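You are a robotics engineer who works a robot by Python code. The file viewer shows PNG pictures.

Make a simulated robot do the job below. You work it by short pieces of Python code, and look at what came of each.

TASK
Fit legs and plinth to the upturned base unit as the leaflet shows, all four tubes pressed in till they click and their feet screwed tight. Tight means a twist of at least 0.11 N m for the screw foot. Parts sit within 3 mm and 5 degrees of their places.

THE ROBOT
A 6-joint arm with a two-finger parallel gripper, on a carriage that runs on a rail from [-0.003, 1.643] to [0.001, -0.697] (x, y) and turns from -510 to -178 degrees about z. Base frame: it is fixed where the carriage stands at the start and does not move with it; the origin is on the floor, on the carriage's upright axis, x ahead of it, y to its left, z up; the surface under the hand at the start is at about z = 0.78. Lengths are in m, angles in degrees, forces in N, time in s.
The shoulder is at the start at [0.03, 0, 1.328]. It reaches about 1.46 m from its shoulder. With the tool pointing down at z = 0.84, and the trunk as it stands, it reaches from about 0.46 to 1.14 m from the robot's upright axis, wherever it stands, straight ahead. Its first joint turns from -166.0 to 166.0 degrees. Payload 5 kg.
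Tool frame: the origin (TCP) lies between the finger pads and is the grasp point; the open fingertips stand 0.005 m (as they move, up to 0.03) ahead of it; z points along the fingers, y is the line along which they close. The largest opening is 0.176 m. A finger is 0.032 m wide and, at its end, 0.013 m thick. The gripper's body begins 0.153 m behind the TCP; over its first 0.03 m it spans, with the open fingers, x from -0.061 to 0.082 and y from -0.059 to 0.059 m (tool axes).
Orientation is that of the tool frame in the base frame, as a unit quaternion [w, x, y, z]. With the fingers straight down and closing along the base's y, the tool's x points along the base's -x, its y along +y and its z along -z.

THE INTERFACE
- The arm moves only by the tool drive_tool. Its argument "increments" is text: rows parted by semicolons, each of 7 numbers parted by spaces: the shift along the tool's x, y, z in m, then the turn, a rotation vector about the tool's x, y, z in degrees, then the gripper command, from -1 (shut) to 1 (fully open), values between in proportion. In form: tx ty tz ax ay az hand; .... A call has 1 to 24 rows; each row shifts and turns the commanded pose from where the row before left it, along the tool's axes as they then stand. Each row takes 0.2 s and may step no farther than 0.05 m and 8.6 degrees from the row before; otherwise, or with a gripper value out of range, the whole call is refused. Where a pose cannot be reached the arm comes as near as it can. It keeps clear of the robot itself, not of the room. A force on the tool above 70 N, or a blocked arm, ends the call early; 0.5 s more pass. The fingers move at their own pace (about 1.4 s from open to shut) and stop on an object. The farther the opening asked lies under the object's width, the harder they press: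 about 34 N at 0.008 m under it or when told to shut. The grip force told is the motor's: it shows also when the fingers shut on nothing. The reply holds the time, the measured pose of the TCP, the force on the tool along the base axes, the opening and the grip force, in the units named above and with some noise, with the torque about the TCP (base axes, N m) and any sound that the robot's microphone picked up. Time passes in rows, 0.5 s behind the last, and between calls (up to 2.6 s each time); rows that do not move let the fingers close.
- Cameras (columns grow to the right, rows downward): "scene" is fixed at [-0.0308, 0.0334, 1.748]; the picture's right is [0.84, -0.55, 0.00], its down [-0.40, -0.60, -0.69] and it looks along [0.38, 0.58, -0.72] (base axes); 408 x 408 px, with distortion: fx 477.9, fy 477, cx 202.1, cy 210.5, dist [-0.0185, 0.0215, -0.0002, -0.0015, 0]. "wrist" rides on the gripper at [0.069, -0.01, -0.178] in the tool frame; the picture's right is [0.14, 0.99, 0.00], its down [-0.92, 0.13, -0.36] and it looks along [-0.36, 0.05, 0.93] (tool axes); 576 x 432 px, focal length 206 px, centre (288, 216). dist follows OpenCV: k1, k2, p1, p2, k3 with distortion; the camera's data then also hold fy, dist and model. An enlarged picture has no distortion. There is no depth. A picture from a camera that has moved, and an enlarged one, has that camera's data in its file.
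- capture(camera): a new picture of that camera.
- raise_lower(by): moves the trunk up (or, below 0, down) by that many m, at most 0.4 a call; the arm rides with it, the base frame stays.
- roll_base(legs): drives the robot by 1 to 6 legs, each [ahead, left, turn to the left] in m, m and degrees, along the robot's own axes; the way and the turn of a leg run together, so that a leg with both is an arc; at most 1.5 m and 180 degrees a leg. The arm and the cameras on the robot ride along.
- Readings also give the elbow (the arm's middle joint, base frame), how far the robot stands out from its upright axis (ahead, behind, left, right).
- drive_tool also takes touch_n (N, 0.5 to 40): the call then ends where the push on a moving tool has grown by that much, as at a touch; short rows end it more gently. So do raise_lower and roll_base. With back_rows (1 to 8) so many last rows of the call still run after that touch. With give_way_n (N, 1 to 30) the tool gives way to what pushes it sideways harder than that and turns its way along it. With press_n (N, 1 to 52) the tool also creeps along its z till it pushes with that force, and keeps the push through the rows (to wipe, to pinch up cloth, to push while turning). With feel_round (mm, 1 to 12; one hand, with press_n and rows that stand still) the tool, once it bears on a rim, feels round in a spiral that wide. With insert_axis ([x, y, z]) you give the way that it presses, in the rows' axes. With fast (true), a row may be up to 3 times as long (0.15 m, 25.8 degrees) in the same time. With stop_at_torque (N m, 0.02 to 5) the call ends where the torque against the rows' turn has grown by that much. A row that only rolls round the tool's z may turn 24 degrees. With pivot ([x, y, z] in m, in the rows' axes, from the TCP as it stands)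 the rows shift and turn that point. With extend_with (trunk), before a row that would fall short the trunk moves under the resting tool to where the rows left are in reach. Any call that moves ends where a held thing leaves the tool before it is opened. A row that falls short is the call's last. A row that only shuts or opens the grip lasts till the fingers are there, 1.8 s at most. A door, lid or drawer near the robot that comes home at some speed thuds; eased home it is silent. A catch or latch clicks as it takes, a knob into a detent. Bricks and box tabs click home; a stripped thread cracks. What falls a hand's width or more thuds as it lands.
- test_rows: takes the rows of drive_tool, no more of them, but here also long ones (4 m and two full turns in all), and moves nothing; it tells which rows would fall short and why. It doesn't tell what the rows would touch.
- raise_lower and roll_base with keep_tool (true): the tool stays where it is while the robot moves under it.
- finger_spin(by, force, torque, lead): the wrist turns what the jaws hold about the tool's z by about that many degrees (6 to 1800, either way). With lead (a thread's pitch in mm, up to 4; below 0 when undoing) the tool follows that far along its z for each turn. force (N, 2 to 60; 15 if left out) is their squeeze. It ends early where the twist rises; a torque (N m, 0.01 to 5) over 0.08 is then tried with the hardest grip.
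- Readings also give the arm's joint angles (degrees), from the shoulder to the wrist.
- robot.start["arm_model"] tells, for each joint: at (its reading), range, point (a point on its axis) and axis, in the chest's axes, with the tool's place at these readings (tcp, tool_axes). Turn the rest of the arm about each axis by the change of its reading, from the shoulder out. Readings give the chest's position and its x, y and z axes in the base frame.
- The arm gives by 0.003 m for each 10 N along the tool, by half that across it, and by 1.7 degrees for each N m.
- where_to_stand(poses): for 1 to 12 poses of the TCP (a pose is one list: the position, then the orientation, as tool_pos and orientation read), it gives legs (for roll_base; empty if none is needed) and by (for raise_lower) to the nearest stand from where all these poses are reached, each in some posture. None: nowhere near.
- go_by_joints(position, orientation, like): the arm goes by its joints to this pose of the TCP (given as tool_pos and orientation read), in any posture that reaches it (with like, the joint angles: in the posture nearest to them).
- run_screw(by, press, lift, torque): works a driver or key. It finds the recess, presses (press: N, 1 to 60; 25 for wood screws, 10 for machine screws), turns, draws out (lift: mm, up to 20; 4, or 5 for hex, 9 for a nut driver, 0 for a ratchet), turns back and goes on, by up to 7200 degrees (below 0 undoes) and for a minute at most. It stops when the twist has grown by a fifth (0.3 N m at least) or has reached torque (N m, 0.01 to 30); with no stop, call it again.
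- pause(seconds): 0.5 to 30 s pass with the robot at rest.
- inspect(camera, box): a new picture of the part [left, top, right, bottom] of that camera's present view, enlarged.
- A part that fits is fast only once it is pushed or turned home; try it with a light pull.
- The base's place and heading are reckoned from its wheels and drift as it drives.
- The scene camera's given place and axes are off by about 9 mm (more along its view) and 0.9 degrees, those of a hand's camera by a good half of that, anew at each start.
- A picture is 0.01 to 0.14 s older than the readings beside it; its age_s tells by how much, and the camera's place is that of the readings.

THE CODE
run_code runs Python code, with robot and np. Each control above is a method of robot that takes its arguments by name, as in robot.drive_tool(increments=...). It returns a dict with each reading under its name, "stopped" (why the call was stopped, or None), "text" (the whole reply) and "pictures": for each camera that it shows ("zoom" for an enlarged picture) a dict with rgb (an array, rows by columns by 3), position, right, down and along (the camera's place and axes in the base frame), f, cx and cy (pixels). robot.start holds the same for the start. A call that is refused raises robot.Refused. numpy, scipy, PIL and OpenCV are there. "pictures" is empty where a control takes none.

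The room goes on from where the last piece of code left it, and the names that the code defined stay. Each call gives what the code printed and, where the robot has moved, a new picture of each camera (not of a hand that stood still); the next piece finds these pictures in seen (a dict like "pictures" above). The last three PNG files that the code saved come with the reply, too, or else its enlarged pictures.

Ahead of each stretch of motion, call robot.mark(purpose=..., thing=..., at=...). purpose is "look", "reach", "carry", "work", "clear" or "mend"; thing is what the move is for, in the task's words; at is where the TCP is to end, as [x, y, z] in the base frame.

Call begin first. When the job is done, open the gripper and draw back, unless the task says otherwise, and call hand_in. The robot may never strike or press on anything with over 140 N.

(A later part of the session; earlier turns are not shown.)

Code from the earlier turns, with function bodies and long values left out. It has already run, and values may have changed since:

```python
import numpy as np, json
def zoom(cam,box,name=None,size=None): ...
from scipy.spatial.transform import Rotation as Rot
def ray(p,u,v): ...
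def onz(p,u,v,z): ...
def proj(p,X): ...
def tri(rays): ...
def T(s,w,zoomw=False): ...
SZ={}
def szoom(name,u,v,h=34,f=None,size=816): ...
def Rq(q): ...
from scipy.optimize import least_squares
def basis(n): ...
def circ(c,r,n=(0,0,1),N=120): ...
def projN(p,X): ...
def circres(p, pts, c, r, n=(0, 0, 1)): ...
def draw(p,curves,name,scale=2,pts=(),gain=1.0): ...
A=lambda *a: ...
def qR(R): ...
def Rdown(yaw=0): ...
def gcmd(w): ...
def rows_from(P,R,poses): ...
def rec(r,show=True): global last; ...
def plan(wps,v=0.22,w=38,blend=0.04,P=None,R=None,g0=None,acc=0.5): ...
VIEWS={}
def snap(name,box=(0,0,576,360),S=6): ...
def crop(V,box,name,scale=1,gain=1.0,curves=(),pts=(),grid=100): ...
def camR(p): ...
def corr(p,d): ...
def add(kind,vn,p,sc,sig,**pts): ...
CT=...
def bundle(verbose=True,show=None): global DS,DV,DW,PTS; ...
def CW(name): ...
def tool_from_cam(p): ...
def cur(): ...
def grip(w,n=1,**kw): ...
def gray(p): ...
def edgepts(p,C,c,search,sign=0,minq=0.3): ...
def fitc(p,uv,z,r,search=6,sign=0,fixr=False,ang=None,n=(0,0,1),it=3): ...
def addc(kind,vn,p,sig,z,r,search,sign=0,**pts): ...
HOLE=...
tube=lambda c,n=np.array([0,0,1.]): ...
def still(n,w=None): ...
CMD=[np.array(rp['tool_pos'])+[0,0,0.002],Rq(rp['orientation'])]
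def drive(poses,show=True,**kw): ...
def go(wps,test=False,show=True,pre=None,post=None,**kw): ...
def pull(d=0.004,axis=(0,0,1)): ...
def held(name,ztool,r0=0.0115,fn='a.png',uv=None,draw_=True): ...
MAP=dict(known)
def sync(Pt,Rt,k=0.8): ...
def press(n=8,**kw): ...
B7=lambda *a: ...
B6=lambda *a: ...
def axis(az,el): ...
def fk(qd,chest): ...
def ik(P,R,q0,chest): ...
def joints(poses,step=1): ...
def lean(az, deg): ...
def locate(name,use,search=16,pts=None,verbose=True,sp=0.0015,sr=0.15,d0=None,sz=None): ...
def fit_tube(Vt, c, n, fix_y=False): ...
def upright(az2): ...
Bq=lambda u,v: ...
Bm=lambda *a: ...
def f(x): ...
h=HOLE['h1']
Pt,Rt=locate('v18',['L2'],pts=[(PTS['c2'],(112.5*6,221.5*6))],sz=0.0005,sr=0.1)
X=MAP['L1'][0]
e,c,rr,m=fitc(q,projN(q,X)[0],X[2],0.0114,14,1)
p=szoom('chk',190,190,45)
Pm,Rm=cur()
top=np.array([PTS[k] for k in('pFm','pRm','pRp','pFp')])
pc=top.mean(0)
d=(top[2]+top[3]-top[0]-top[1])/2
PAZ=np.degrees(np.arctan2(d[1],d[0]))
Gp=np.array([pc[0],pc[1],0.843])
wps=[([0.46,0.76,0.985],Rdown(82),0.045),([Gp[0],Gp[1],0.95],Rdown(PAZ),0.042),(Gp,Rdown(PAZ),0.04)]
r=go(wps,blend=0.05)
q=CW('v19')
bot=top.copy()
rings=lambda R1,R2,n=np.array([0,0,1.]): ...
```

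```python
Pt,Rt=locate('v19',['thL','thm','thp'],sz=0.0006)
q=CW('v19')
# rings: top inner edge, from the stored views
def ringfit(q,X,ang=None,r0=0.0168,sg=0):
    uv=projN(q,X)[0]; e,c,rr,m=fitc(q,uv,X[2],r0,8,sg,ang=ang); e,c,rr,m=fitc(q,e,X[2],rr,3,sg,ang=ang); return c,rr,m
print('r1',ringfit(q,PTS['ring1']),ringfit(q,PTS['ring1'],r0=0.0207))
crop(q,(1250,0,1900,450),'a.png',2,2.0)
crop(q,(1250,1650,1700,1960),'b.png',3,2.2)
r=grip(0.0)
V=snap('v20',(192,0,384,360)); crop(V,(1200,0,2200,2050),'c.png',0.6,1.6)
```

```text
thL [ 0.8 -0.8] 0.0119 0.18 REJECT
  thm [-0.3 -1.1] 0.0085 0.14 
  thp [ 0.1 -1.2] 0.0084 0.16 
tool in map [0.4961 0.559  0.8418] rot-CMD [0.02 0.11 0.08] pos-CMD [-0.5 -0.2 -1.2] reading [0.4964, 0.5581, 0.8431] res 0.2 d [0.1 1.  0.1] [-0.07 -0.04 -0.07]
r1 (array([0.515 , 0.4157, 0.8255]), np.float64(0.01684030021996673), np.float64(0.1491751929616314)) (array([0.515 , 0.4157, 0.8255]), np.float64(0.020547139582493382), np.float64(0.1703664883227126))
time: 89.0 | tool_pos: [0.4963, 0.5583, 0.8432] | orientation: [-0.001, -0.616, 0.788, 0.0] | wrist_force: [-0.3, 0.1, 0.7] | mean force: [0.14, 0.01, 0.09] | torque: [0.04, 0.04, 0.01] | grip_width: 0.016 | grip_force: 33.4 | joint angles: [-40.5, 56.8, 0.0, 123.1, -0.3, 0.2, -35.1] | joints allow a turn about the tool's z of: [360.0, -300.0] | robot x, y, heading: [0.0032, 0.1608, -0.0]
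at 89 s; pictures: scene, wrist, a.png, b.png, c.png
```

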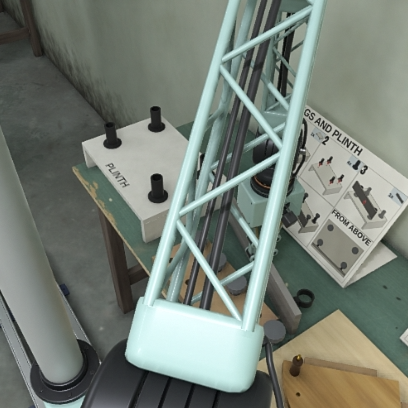

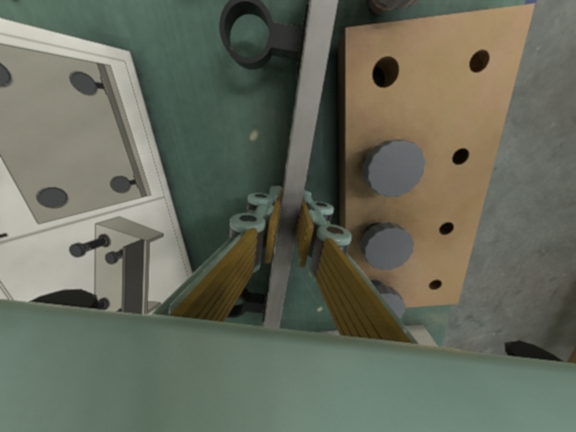

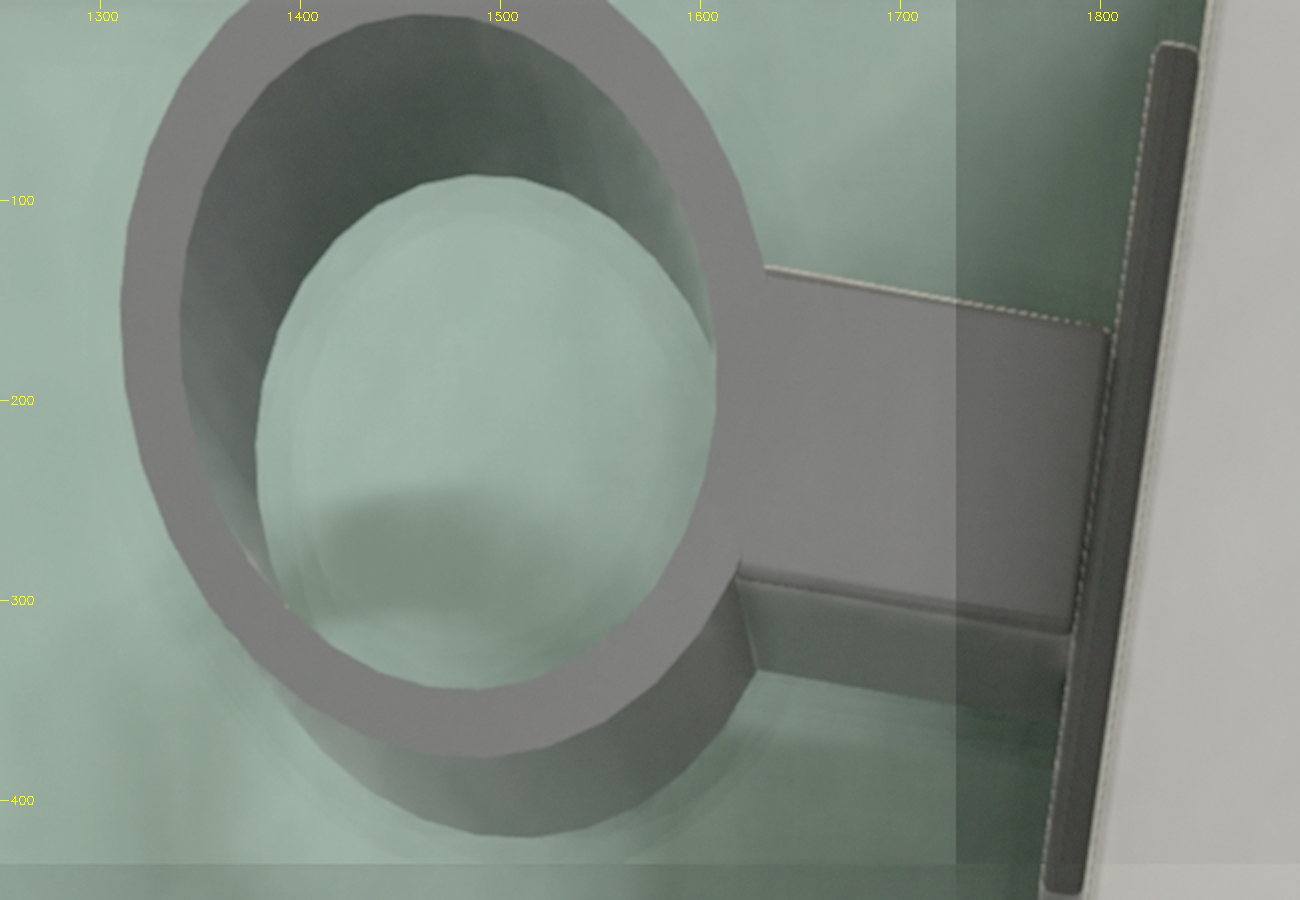

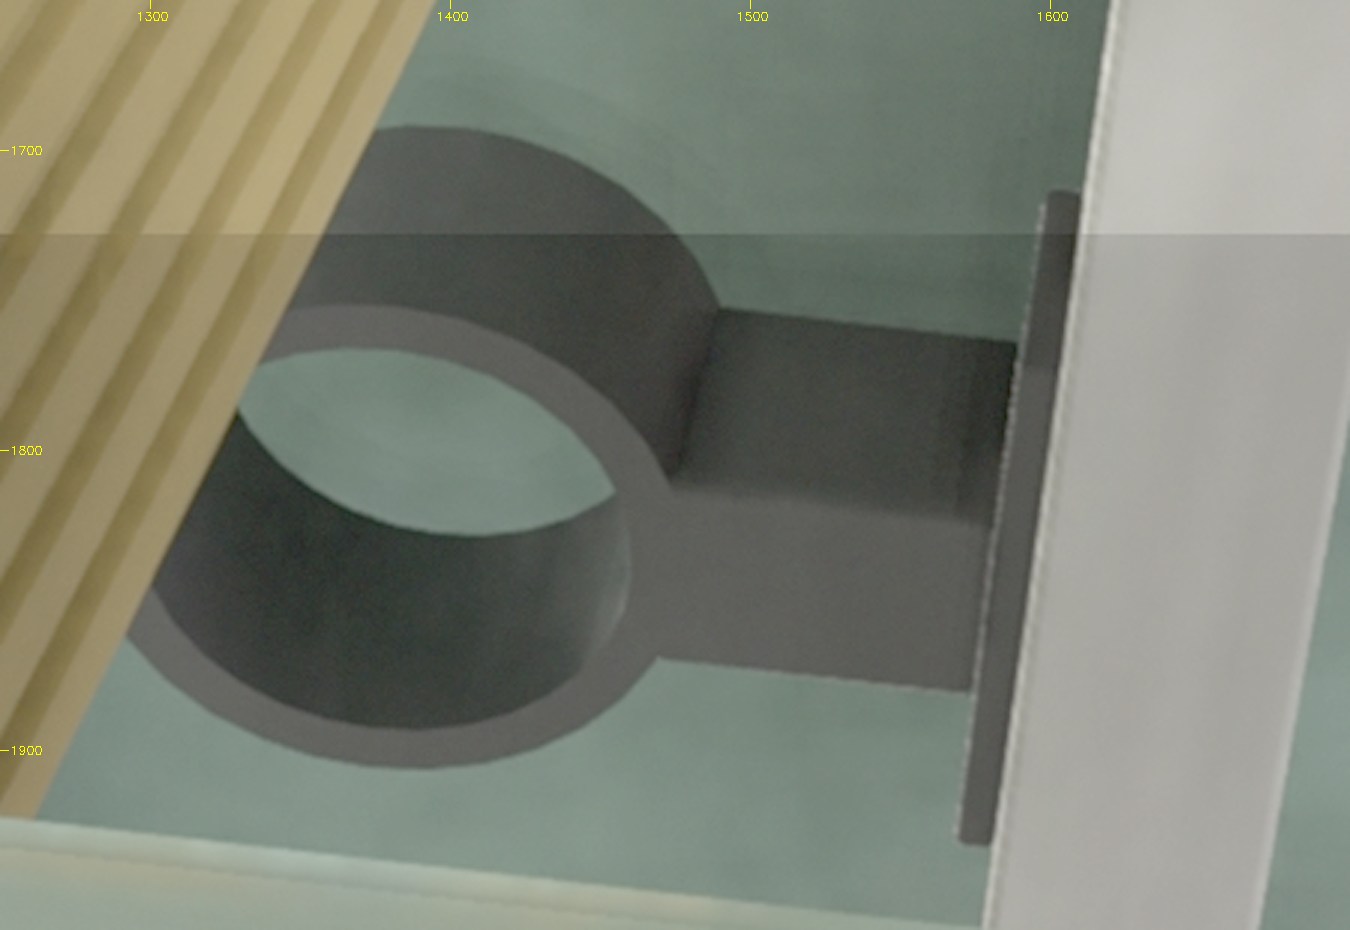

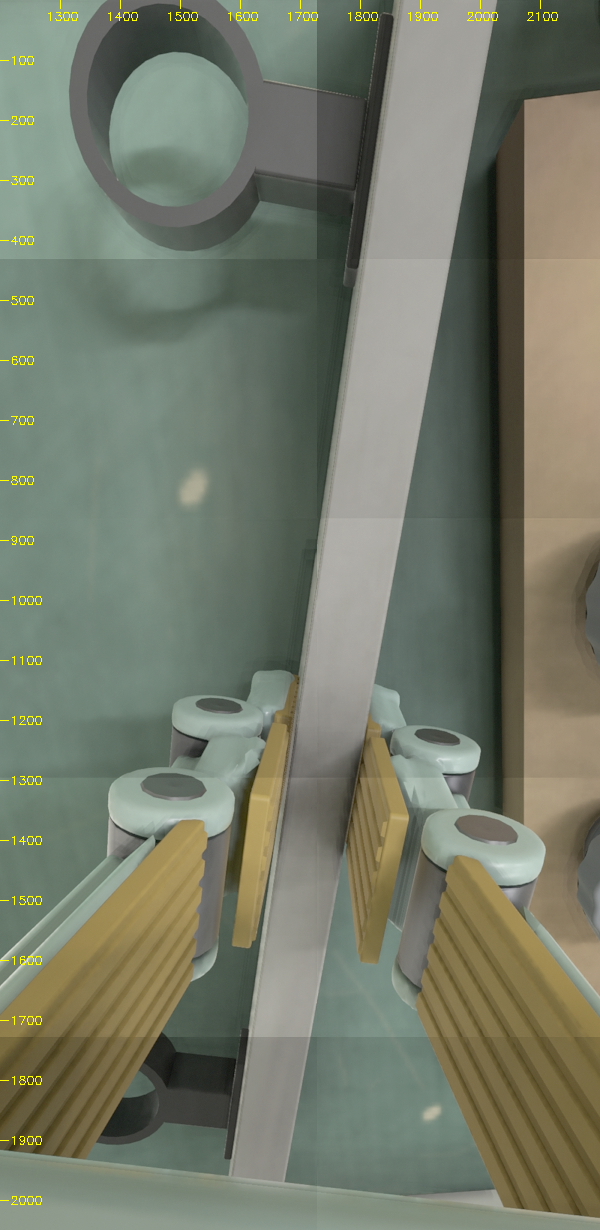

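```python
B1=lambda *a:np.array(a,float)/2+[1250,0]; B2=lambda *a:np.array(a,float)/3+[1250,1650]
def f(x):
    z,hr,ri_,ro_=x[4:]; a=np.r_[x[:2],z]; b=np.r_[x[2:4],z]; dz=np.array([0,0,hr])
    return np.r_[circres(q,B1((180,310),(425,14),(716,380),(475,689),(240,120),(655,605),(260,570)),a,ri_),circres(q,B1((121,305),(485,757),(170,535),(738,180)),a,ro_),circres(q,B1((256,445),(485,174),(335,240),(655,255)),a-dz,ri_),circres(q,B1((520,837)),a-dz,ro_),
      circres(q,B2((360,348),(260,365),(631,565),(400,729),(160,595),(580,668)),b,ri_),circres(q,B2((360,304),(415,768),(130,640),(660,660)),b,ro_),circres(q,B2((470,535),(240,410),(612,492)),b-dz,ri_),circres(q,B2((430,126),(718,305)),b-dz,ro_),
      (np.linalg.norm(a-b)-np.linalg.norm(HOLE['h1']-HOLE['h4']))/0.0001]
s=least_squares(f,np.r_[PTS['ring1'][:2],PTS['ring2'][:2],0.8255,0.018,0.0168,0.0206],x_scale=0.001,loss='soft_l1');print(s.x,np.round(s.fun,1))
RA=np.r_[s.x[:2],s.x[4]];RB=np.r_[s.x[2:5]];HR=s.x[5];RI=s.x[6]
RAt=Rt.T@(RA-Pt);RBt=Rt.T@(RB-Pt);UPt=Rt.T@[0,0,1.];print(RAt,RBt,UPt)
ct_=corr(CT,DW);Vt=dict(ct_);Vt['rgb']=VIEWS['v20']['rgb']
rings=lambda R1,R2,n=np.array([0,0,1.]):[circ(X-n*dz,rr,n) for X in (R1,R2) for dz,rr in ((0,RI),(0,s.x[7]),(HR,RI))]
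crop(Vt,(1250,0,1900,450),'a.png',2,2.0,curves=rings(RAt,RBt,UPt));crop(Vt,(1250,1650,1700,1960),'b.png',3,2.2,curves=rings(RAt,RBt,UPt))
def plinth_pose(RAt,RBt,UPt,a,b):
    def fr(p,q_,up):
        x=(q_-p);x/=np.linalg.norm(x);z=up-x*(up@x);z/=np.linalg.norm(z);return np.c_[x,np.cross(z,x),z]
    R=fr(a,b,np.array([0,0,1.]))@fr(RAt,RBt,UPt).T; return (a+b)/2-R@((RAt+RBt)/2),R
up=np.array([0,0,HR+0.012])
Pp,Rp=plinth_pose(RAt,RBt,UPt,MAP['L4'][0]+up,MAP['L1'][0]+up);print(Pp,np.degrees(Rot.from_matrix(Rp@Rdown(90).T).as_rotvec()))
sync(Pt+[0,0,0.0007],Rt,0.6)
wps=[(CMD[0]+[0,0,0.10],CMD[1],0.0),([0.44,0.61,1.025],Rdown(82),0.0),([Pp[0],0.90,1.025],Rp,0.0),([Pp[0],Pp[1],1.02],Rp,0.0),(Pp,Rp,0.0)]
poses=plan(wps,P=CMD[0],R=CMD[1],v=0.18,blend=0.05)
box=np.array([[x,y,z] for x in np.linspace(-0.19,0.19,39) for y in(-0.008,0.008) for z in (0.068,)]+[list(r_+[dx,dy,HR]) for r_ in (RAt,RBt) for dx,dy in((0,0),(.02,0),(-.02,0),(0,.02),(0,-.02))])
for P,R,g in poses:
    W=box@R.T+P; cl=[]
    for k in ('L1','L2','L3','L4'):
        X=MAP[k][0]; cl.append(np.min(np.hypot(np.maximum(np.linalg.norm(W[:,:2]-X[:2],axis=1)-0.016,0),np.maximum(W[:,2]-X[2],0))))
    print(np.round(P,3),np.round(cl,3),'low',round(W[:,2].min(),3),'ymax',round(W[:,1].max(),3))
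go(wps,test=True,v=0.18,blend=0.05)
```

```text
[0.5148 0.4159 0.5799 0.6785 0.8261 0.0177 0.0168 0.0205] [ 0.5 -0.1 -0.6  0.1  0.3  5.7 -1.   0.1  0.1 -0.1 -0.2  0.3 -0.   0.1
  0.9  0.2 -0.2 -0.4 -0.3  0.1 -0.7 -0.7 -0.3 -0.2  0.1  1.2 -0.  -0.5
 -0.9  0.  -0.7  0. ]
[ 0.1343 -0.0527  0.0156] [-0.1362 -0.0525  0.0156] [ 0.0001  0.0019 -1.    ]
[0.3251 0.9834 0.9761] [-0.0038  0.1087  0.0859]
[0.496 0.559 0.853] [0.39  0.358 0.088 0.172] low 0.785 ymax 0.745
[0.496 0.559 0.882] [0.39  0.358 0.088 0.172] low 0.814 ymax 0.745
[0.495 0.56  0.917] [0.388 0.357 0.086 0.17 ] low 0.849 ymax 0.747
[0.487 0.567 0.949] [0.378 0.349 0.079 0.157] low 0.881 ymax 0.754
[0.473 0.58  0.977] [0.357 0.336 0.069 0.133] low 0.909 ymax 0.768
[0.455 0.598 1.002] [0.333 0.321 0.058 0.103] low 0.934 ymax 0.786
[0.439 0.62  1.018] [0.305 0.301 0.056 0.075] low 0.95 ymax 0.81
[0.425 0.649 1.025] [0.273 0.277 0.063 0.053] low 0.957 ymax 0.839
[0.411 0.682 1.025] [0.237 0.25  0.069 0.037] low 0.957 ymax 0.872
[0.398 0.716 1.025] [0.202 0.225 0.068 0.027] low 0.957 ymax 0.906
[0.385 0.749 1.025] [0.167 0.204 0.08  0.026] low 0.957 ymax 0.939
[0.372 0.782 1.025] [0.134 0.188 0.104 0.026] low 0.957 ymax 0.972
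[0.359 0.816 1.025] [0.102 0.178 0.134 0.026] low 0.957 ymax 1.006
[0.345 0.849 1.025] [0.072 0.167 0.161 0.028] low 0.957 ymax 1.039
[0.333 0.882 1.025] [0.05  0.154 0.156 0.034] low 0.957 ymax 1.072
[0.327 0.917 1.024] [0.038 0.142 0.142 0.037] low 0.956 ymax 1.107
[0.325 0.952 1.022] [0.037 0.131 0.131 0.037] low 0.954 ymax 1.142
[0.325 0.98  1.012] [0.032 0.124 0.124 0.032] low 0.944 ymax 1.17
[0.325 0.983 0.986] [0.022 0.116 0.116 0.022] low 0.918 ymax 1.173
[0.325 0.983 0.976] [0.012 0.115 0.114 0.012] low 0.908 ymax 1.173
20 rows: every row is in reach
at 89 s; pictures: scene, wrist, a.png, b.png
```

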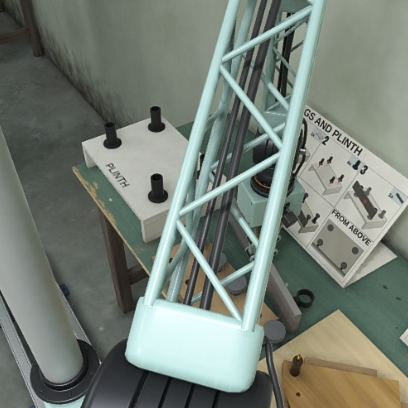

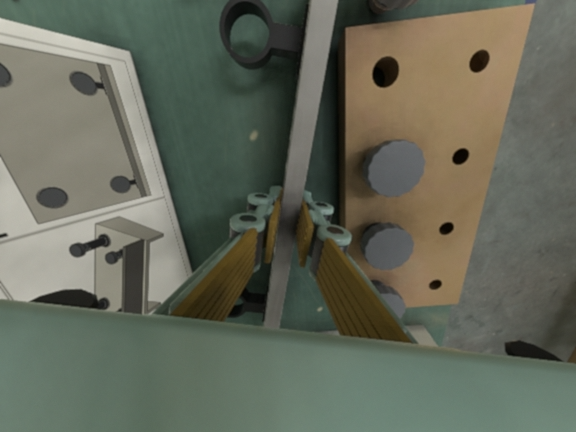

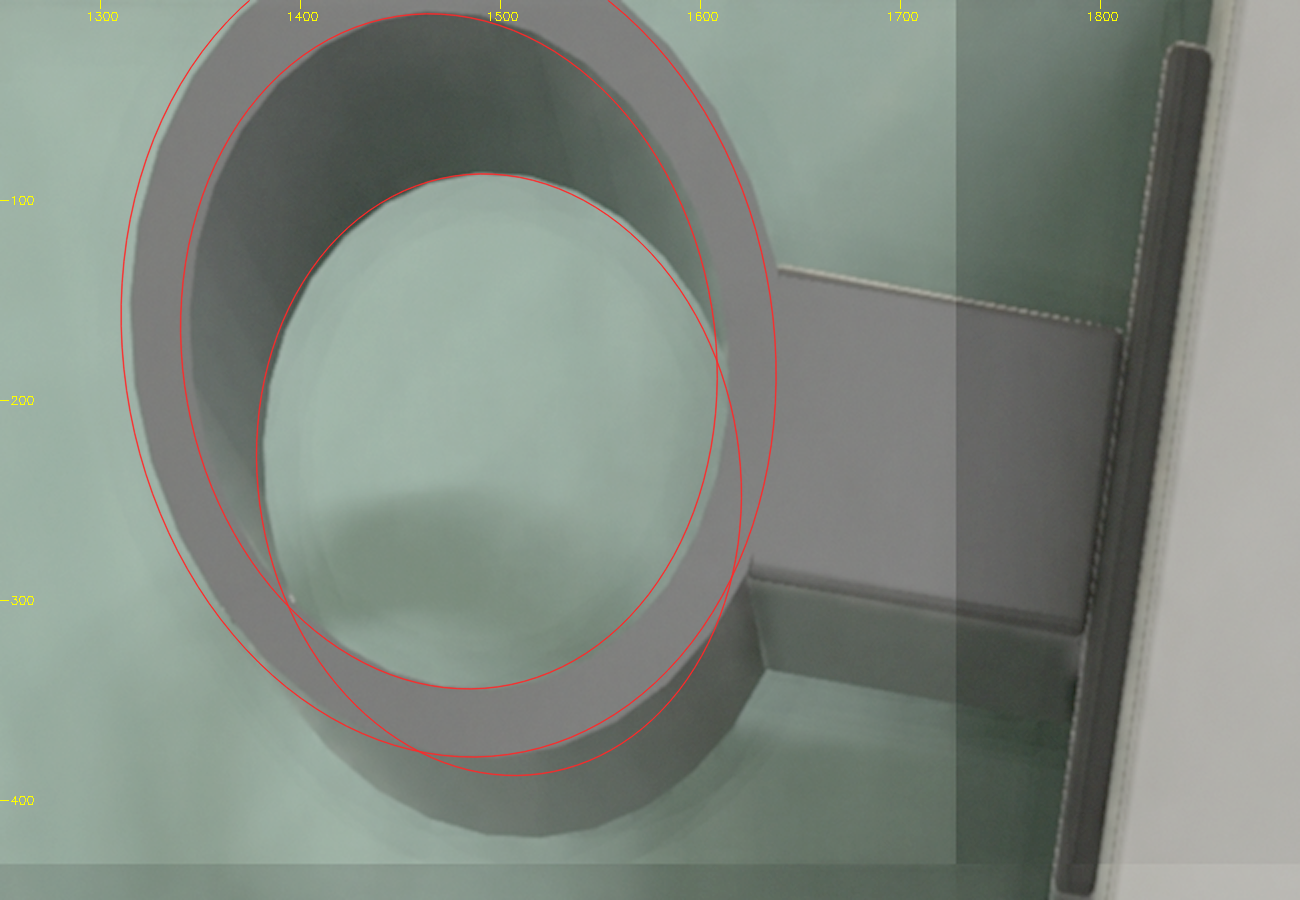

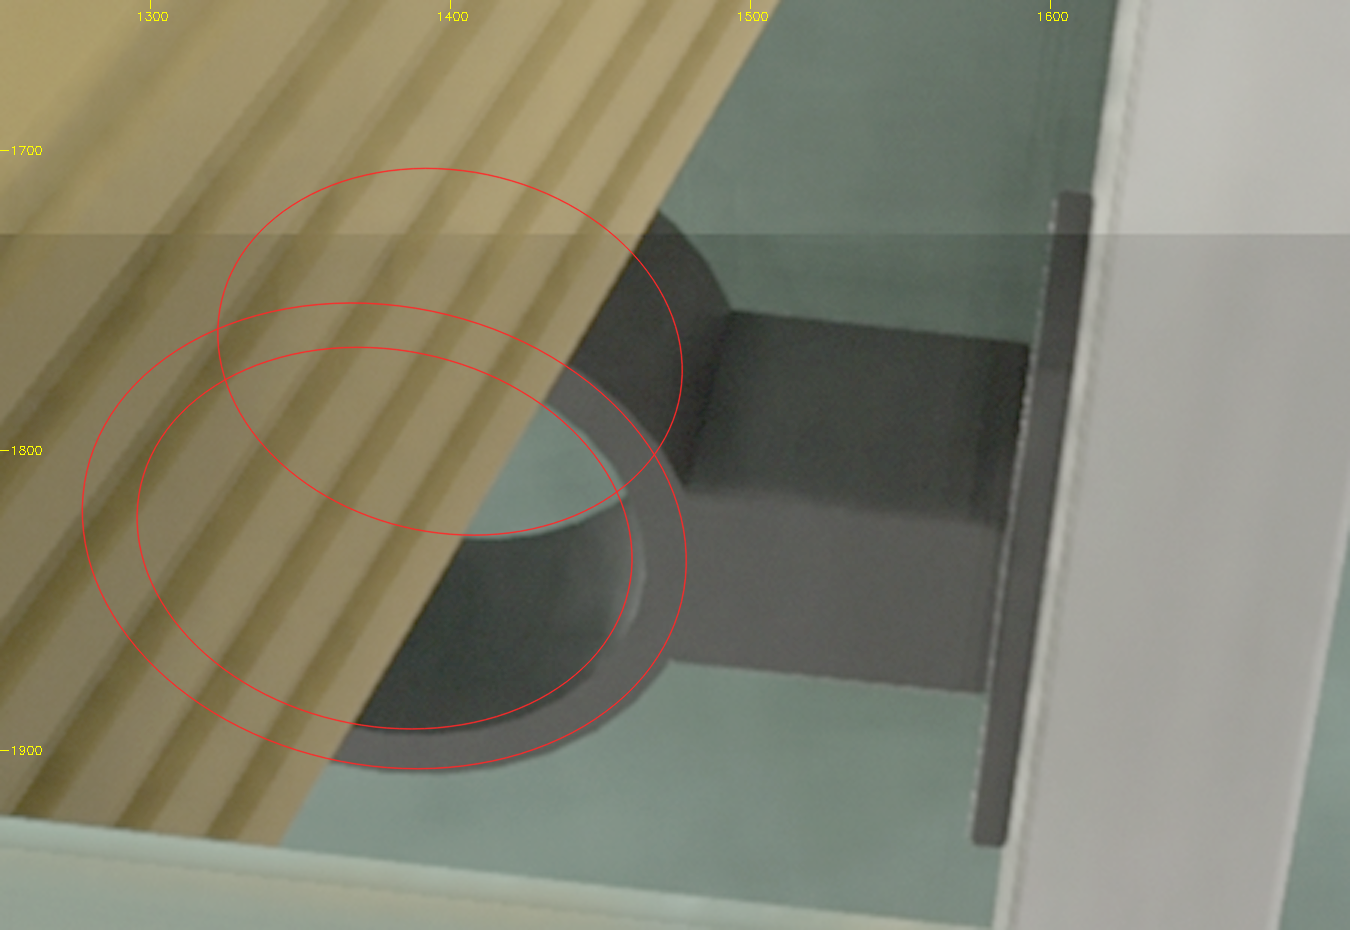

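```python
RO=s.x[7]
rings=lambda R1,R2,n=np.array([0,0,1.]):[circ(X-n*dz,rr,n) for X in (R1,R2) for dz,rr in ((0,RI),(0,RO),(HR,RI))]
RAt=RAt+[0,0.0006,0];RBt=RBt+[0,0.0008,0]
up=np.array([0,0,HR+0.008])
Pp,Rp=plinth_pose(RAt,RBt,UPt,MAP['L4'][0]+up,MAP['L1'][0]+up)
robot.mark(purpose='carry',thing='plinth',at=[Pp[0],Pp[1],0.932])
wps=[(CMD[0]+[0,0,0.10],CMD[1],0.0),([0.44,0.61,1.025],Rdown(82),0.0),([Pp[0],0.90,1.025],Rp,0.0),([Pp[0],Pp[1],1.02],Rp,0.0),(Pp,Rp,0.0)]
r=go(wps,v=0.18,blend=0.05)
V=snap('v21'); Vt=dict(ct_);Vt['rgb']=V['rgb']
crop(Vt,(1250,0,1900,520),'a.png',2,2.0,curves=rings(RAt,RBt,UPt));crop(Vt,(1250,1600,1700,1960),'b.png',3,2.2,curves=rings(RAt,RBt,UPt))
crop(CW('v21'),(0,0,3456,2100),'c.png',0.45,1.3,curves=sum([tube(MAP[k][0]) for k in('L1','L2','L3','L4')],[]))
```

```text
time: 93.7 | tool_pos: [0.3258, 0.9847, 0.9715] | orientation: [0.0, 0.707, -0.707, -0.001] | wrist_force: [-0.3, 0.0, -2.9] | torque: [-0.07, 0.05, 0.0] | grip_width: 0.016 | grip_force: 33.2 | joint angles: [-70.2, 55.6, 0.0, 88.3, 0.2, 36.0, -20.1] | joints allow a turn about the tool's z of: [190.0, -150.0] | robot x, y, heading: [0.0032, 0.1608, -0.0]
off target mm [-0.5  1.3 -0.9] deg [ 0.1  -0.02  0.03]
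at 94 s; pictures: scene, wrist, a.png, b.png, c.png
```

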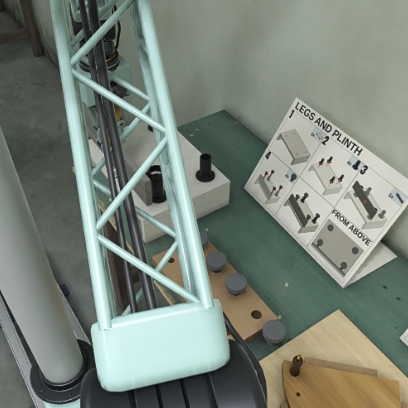

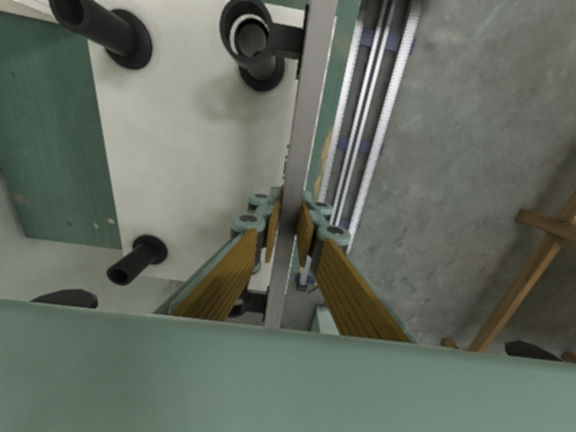

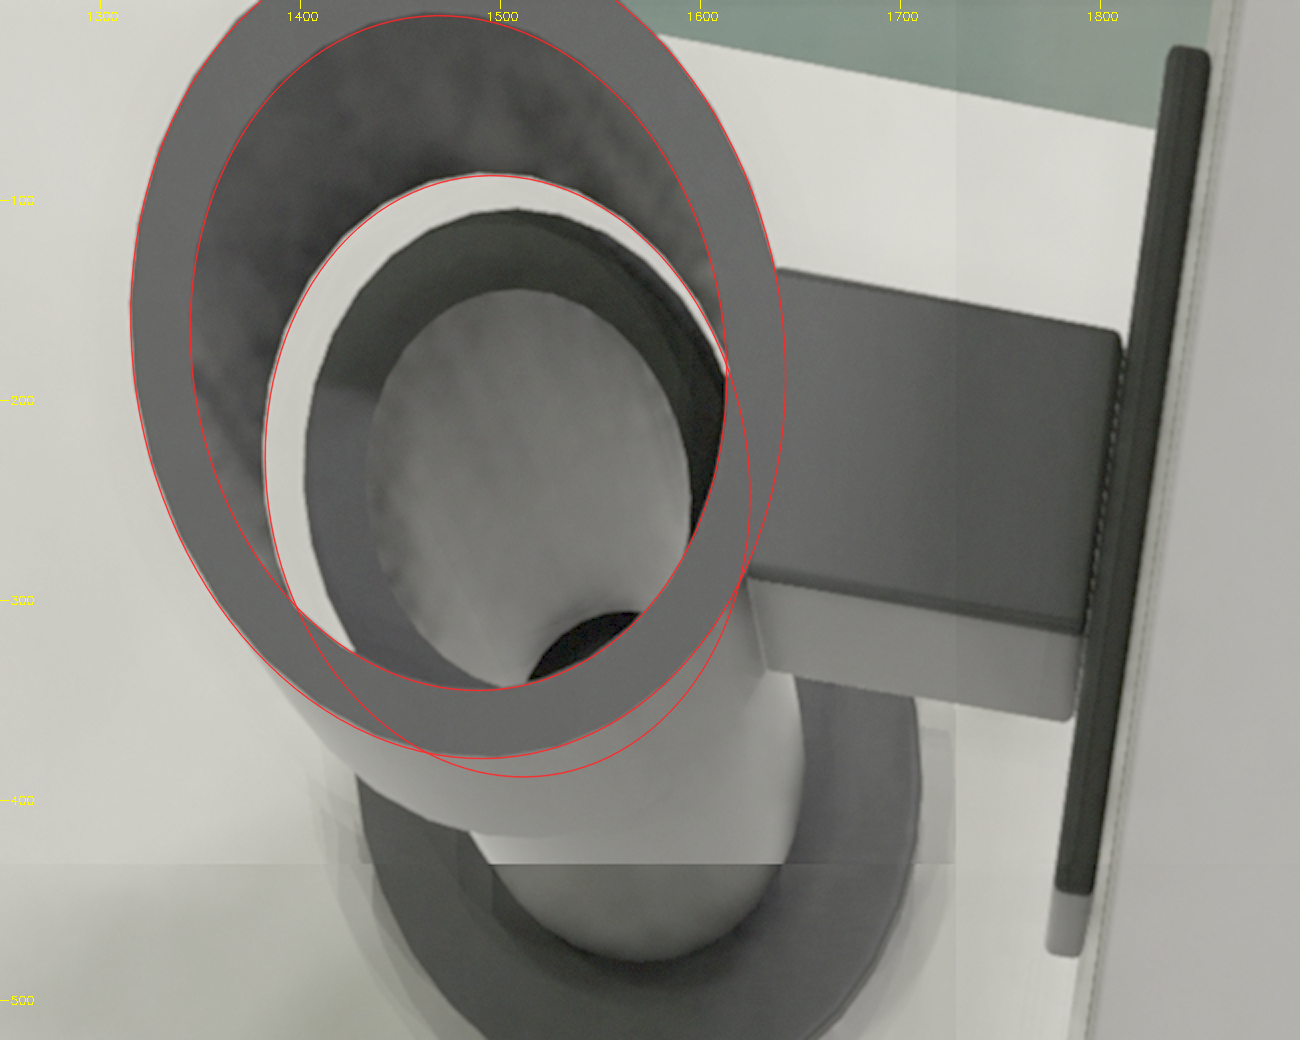

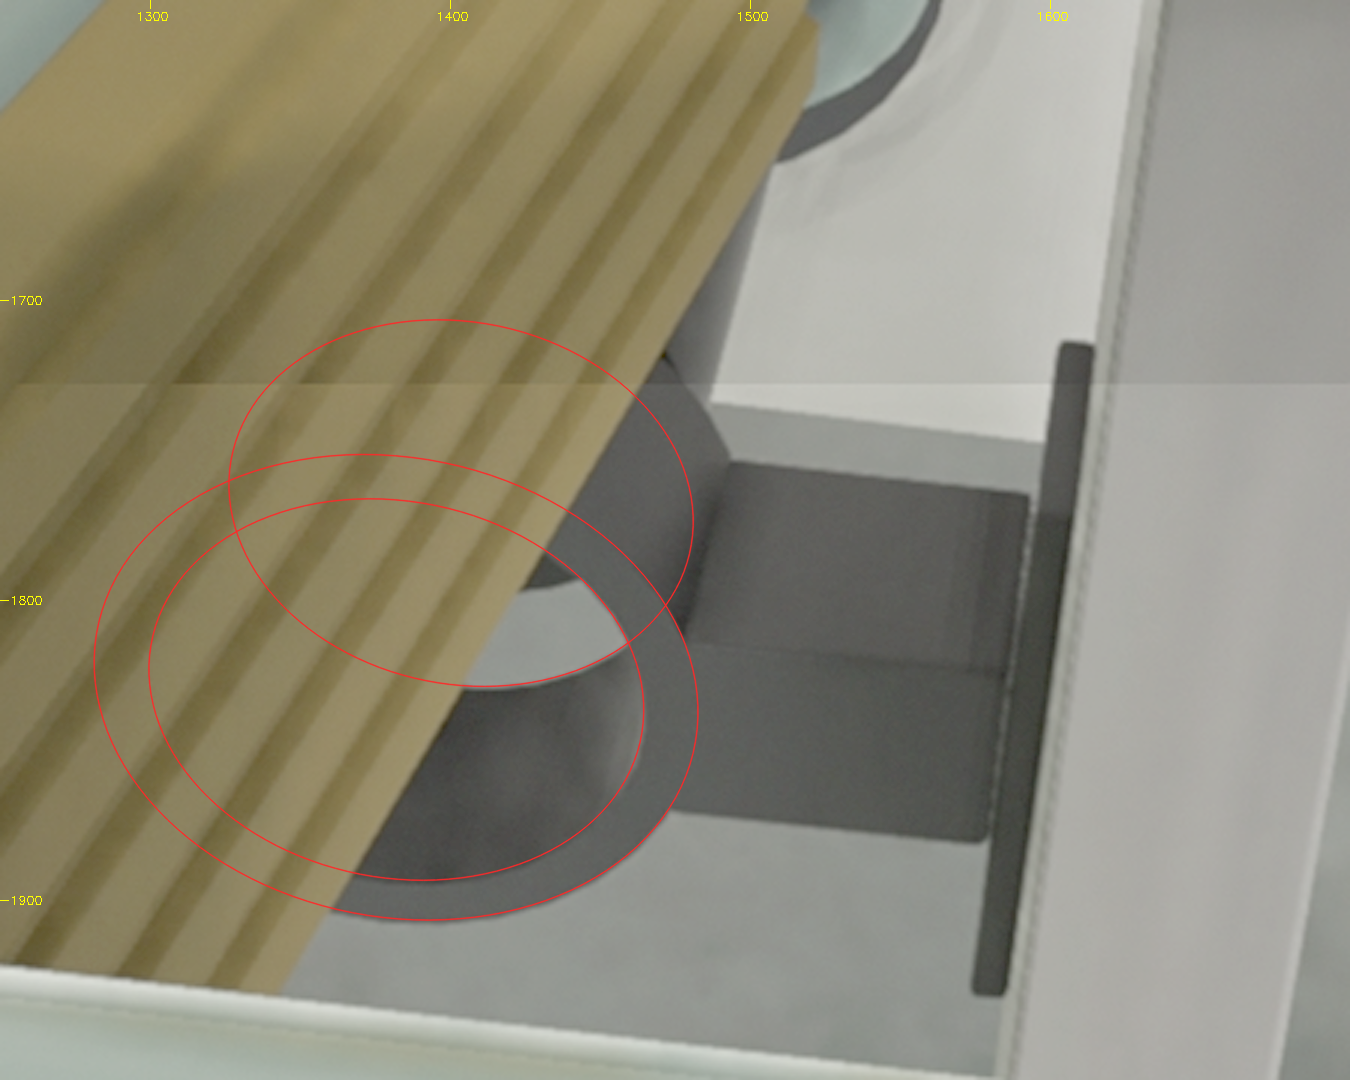

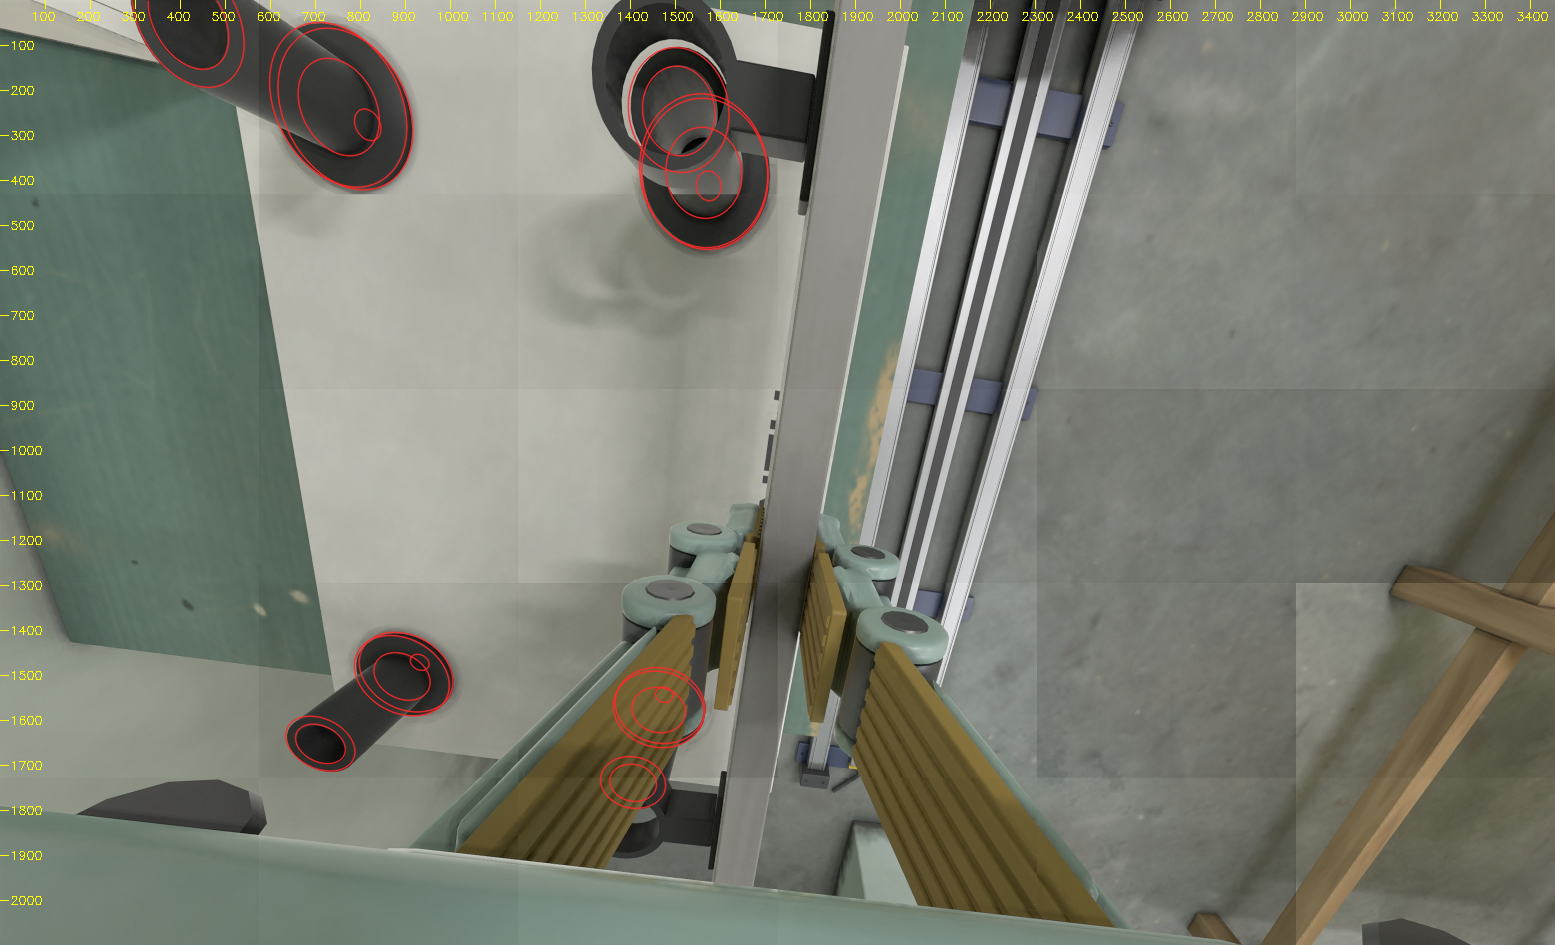

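```python
q=CW('v21'); X=MAP['L4'][0]
s=least_squares(lambda x:np.r_[circres(q,B1((368,480),(520,289),(692,520),(400,610),(640,350)),np.r_[x,X[2]],0.0114),circres(q,B1((304,480),(518,209),(340,330),(330,600),(660,280)),np.r_[x,X[2]],0.0159)],X[:2],x_scale=0.001,loss='soft_l1');print(s.x,np.round(s.fun,1))
uv4=projN(q,np.r_[s.x,X[2]])[0]
e3,c3_,rr,m=fitc(q,projN(q,MAP['L3'][0])[0],X[2],0.0114,6,1,ang=lambda a:(a>20)&(a<160)); print('L3',c3_-MAP['L3'][0],rr,m)
Pt,Rt=locate('v21',['L2'],pts=[(X,uv4),(MAP['L3'][0],e3)],sz=0.001)
for nm,rt,k in(('near',RAt,'L4'),('far',RBt,'L1')): print(nm,np.round((Pt+Rt@(rt-UPt*HR)-MAP[k][0])*1e3,2))
q=CW('v21')
crop(q,(1250,0,1900,580),'a.png',1.6,2.0,curves=tube(X));crop(q,(1250,1550,1700,1960),'b.png',3,2.2,curves=tube(MAP['L1'][0]))
```

```text
[0.3772 0.8489] [ 0.1  1.6  2.8  3.   2.6  0.6  0.3 -1.7  0.5 -2. ]
L3 [0.0005 0.0001 0.    ] 0.011533764971672085 0.018611586982120742
  L2 [-0.4  0.7] 0.0114 0.0 
tool in map [0.3258 0.9848 0.9702] rot-CMD [0.21 0.04 0.04] pos-CMD [-0.   1.3 -1.9] reading [0.3258, 0.9847, 0.9715] res 1.7 d [-0.9 -0.7  0.6] [-0.1   0.01  0.08]
near [0.03 1.45 5.59]
far [-0.14  1.44  6.59]
at 94 s; pictures: a.png, b.png
```

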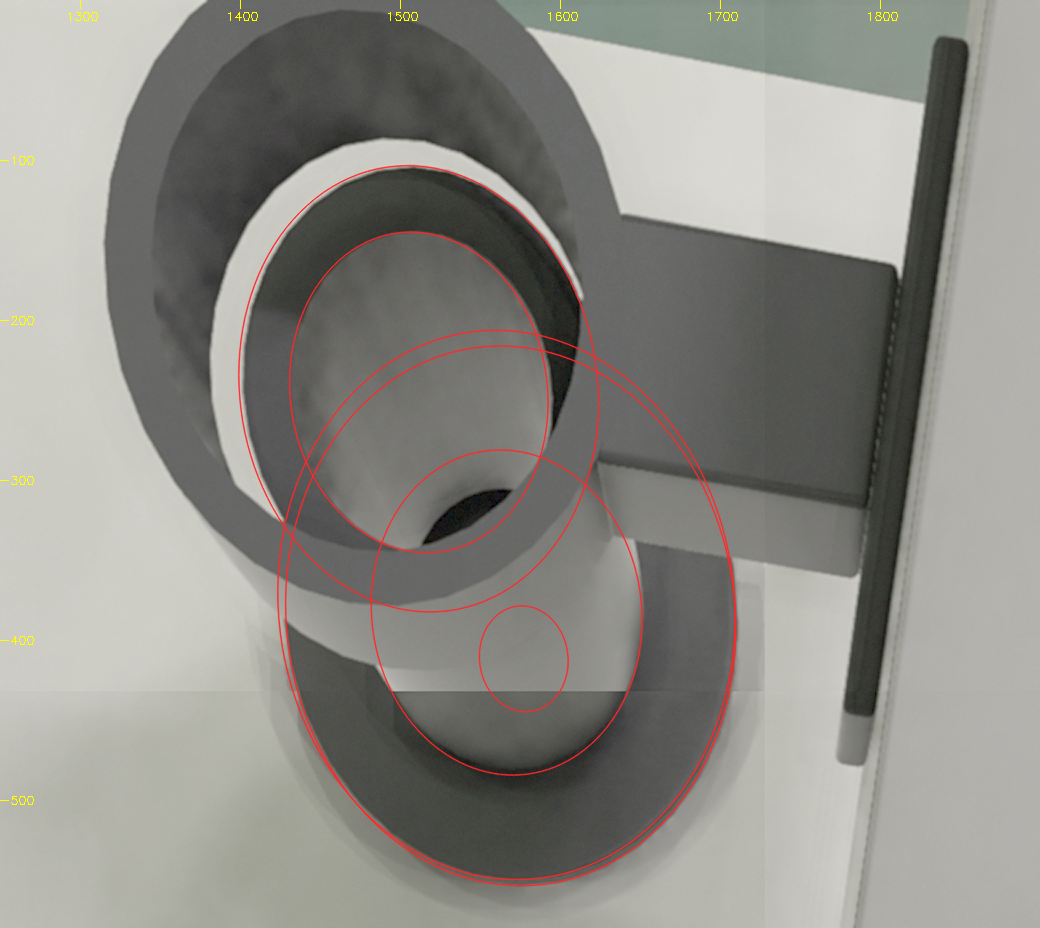

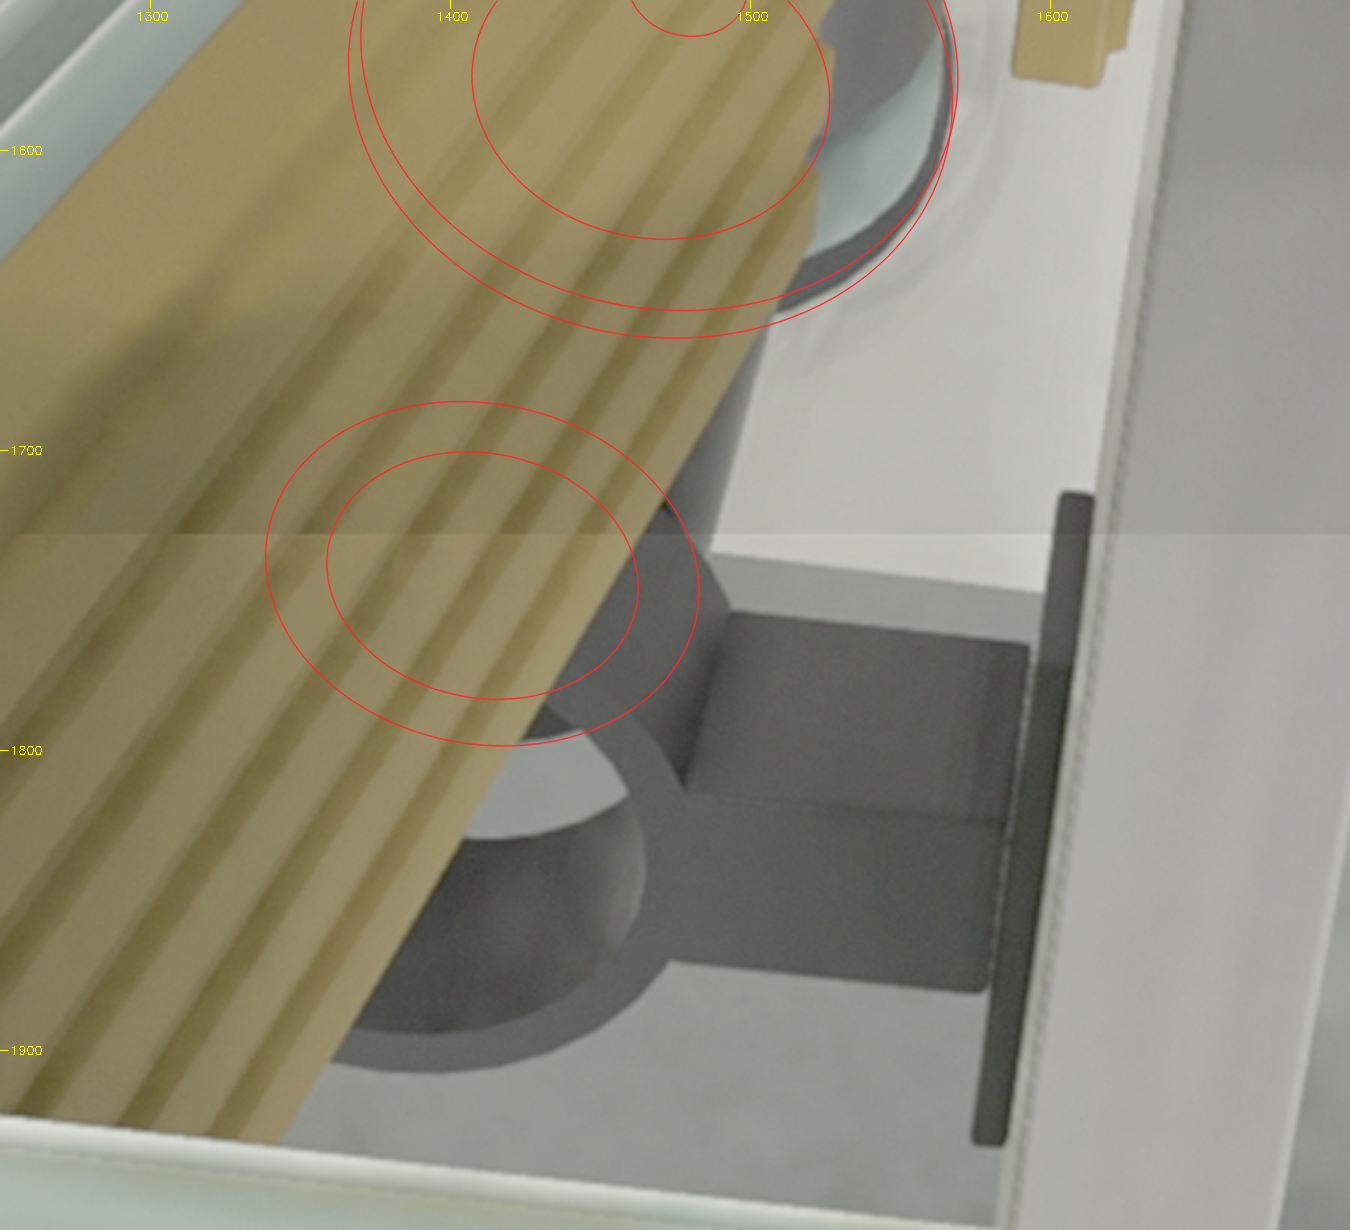

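```python
p0=CMD[0].copy(); Rn=Rot.from_rotvec(np.radians([-0.1,0,0])).as_matrix()@CMD[1]
poses=[(p0+[0,-0.0014,-dz],Rn,-1.0) for dz in (0.001,0.003,0.006,0.010,0.015,0.020,0.025,0.030,0.034,0.037,0.040,0.043)]
r=drive(poses,touch_n=4)
V=snap('v22',(192,0,384,360)); Vt=dict(ct_);Vt['rgb']=V['rgb']
crop(Vt,(1200,0,2200,2050),'a.png',0.6,1.8,curves=rings(RAt,RBt,UPt))
```

```text
time: 96.9 | tool_pos: [0.3265, 0.9819, 0.9318] | orientation: [0.001, 0.708, -0.706, -0.001] | wrist_force: [0.5, -0.2, -4.6] | torque: [0.04, 0.02, -0.01] | grip_width: 0.016 | grip_force: 33.7 | joint angles: [-70.2, 58.2, 0.0, 88.2, 0.2, 33.5, -20.2] | joints allow a turn about the tool's z of: [190.0, -150.0] | robot x, y, heading: [0.0032, 0.1608, -0.0] | stopped in row 12: the force on the tool changed by as much as was asked; the commanded pose now lies on the row's line, as far along as the tool got
at 97 s; pictures: scene, wrist, a.png
```

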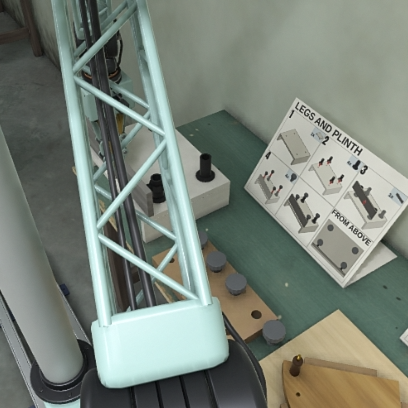

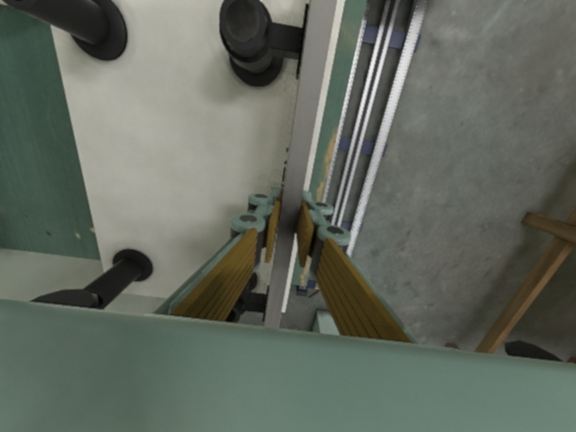

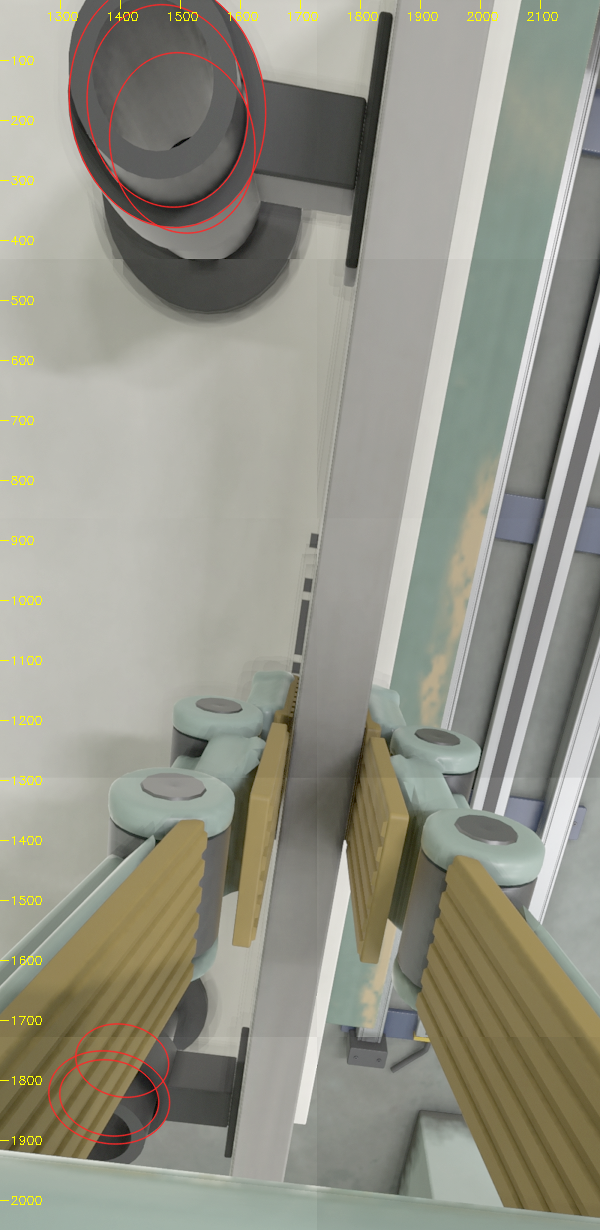

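```python
q19=CW('v19');q9=CW('v9');q6=CW('v6b');q7=CW('v7');qsF=corr(SZ['F23'],DS)
def foot(c,n=np.array([0,0,1.])): return [circ(c,0.0245,n),circ(c-n*0.014,0.0245,n),circ(c-n*0.033,0.016,n),circ(c-n*0.056,0.009,n)]
B19=lambda u,v:(u/0.55+300,v/0.55); B9=lambda u,v:(u/0.45,v/0.45); B6b=lambda u,v:(u/0.8+700,v/0.8+1000)
F2,e=tri([ray(qsF,578/2,594/2),ray(q19,*B19(1143,556)),ray(q6,*B6b(774,507))]);print(F2,e)
F3,e=tri([ray(qsF,341/2,322/2),ray(CW('v1'),2100+379,1000+595),ray(q19,*B19(1121,819))]);print(F3,e)
F4,e=tri([ray(qsF,122/2,69/2),ray(q9,*B9(552,276)),ray(q6,*B6b(1433,586))]);print(F4,e)
crop(q19,(2100,750,2650,1700),'a.png',1.1,1.3,curves=foot(F2)+foot(F3))
crop(q6,(700,1250,1250,1700),'b.png',2,1.5,curves=foot(PTS['F1']))
crop(CW('v13'),(2150,500,2750,1050),'c.png',1.8,1.5,curves=foot(F4))
```

```text
[0.3987 0.5287 0.8387] [np.float64(0.0005742606683370984), np.float64(0.0006823360332536713), np.float64(0.0003810419298622151)]
[0.3983 0.6078 0.8393] [np.float64(0.0009599149431034712), np.float64(0.0005964025542699384), np.float64(0.000371992271445159)]
[0.3971 0.6883 0.8415] [np.float64(0.0007368427341648838), np.float64(0.0010007508879981957), np.float64(0.0016903267773751285)]
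at 97 s; pictures: a.png, b.png, c.png
```

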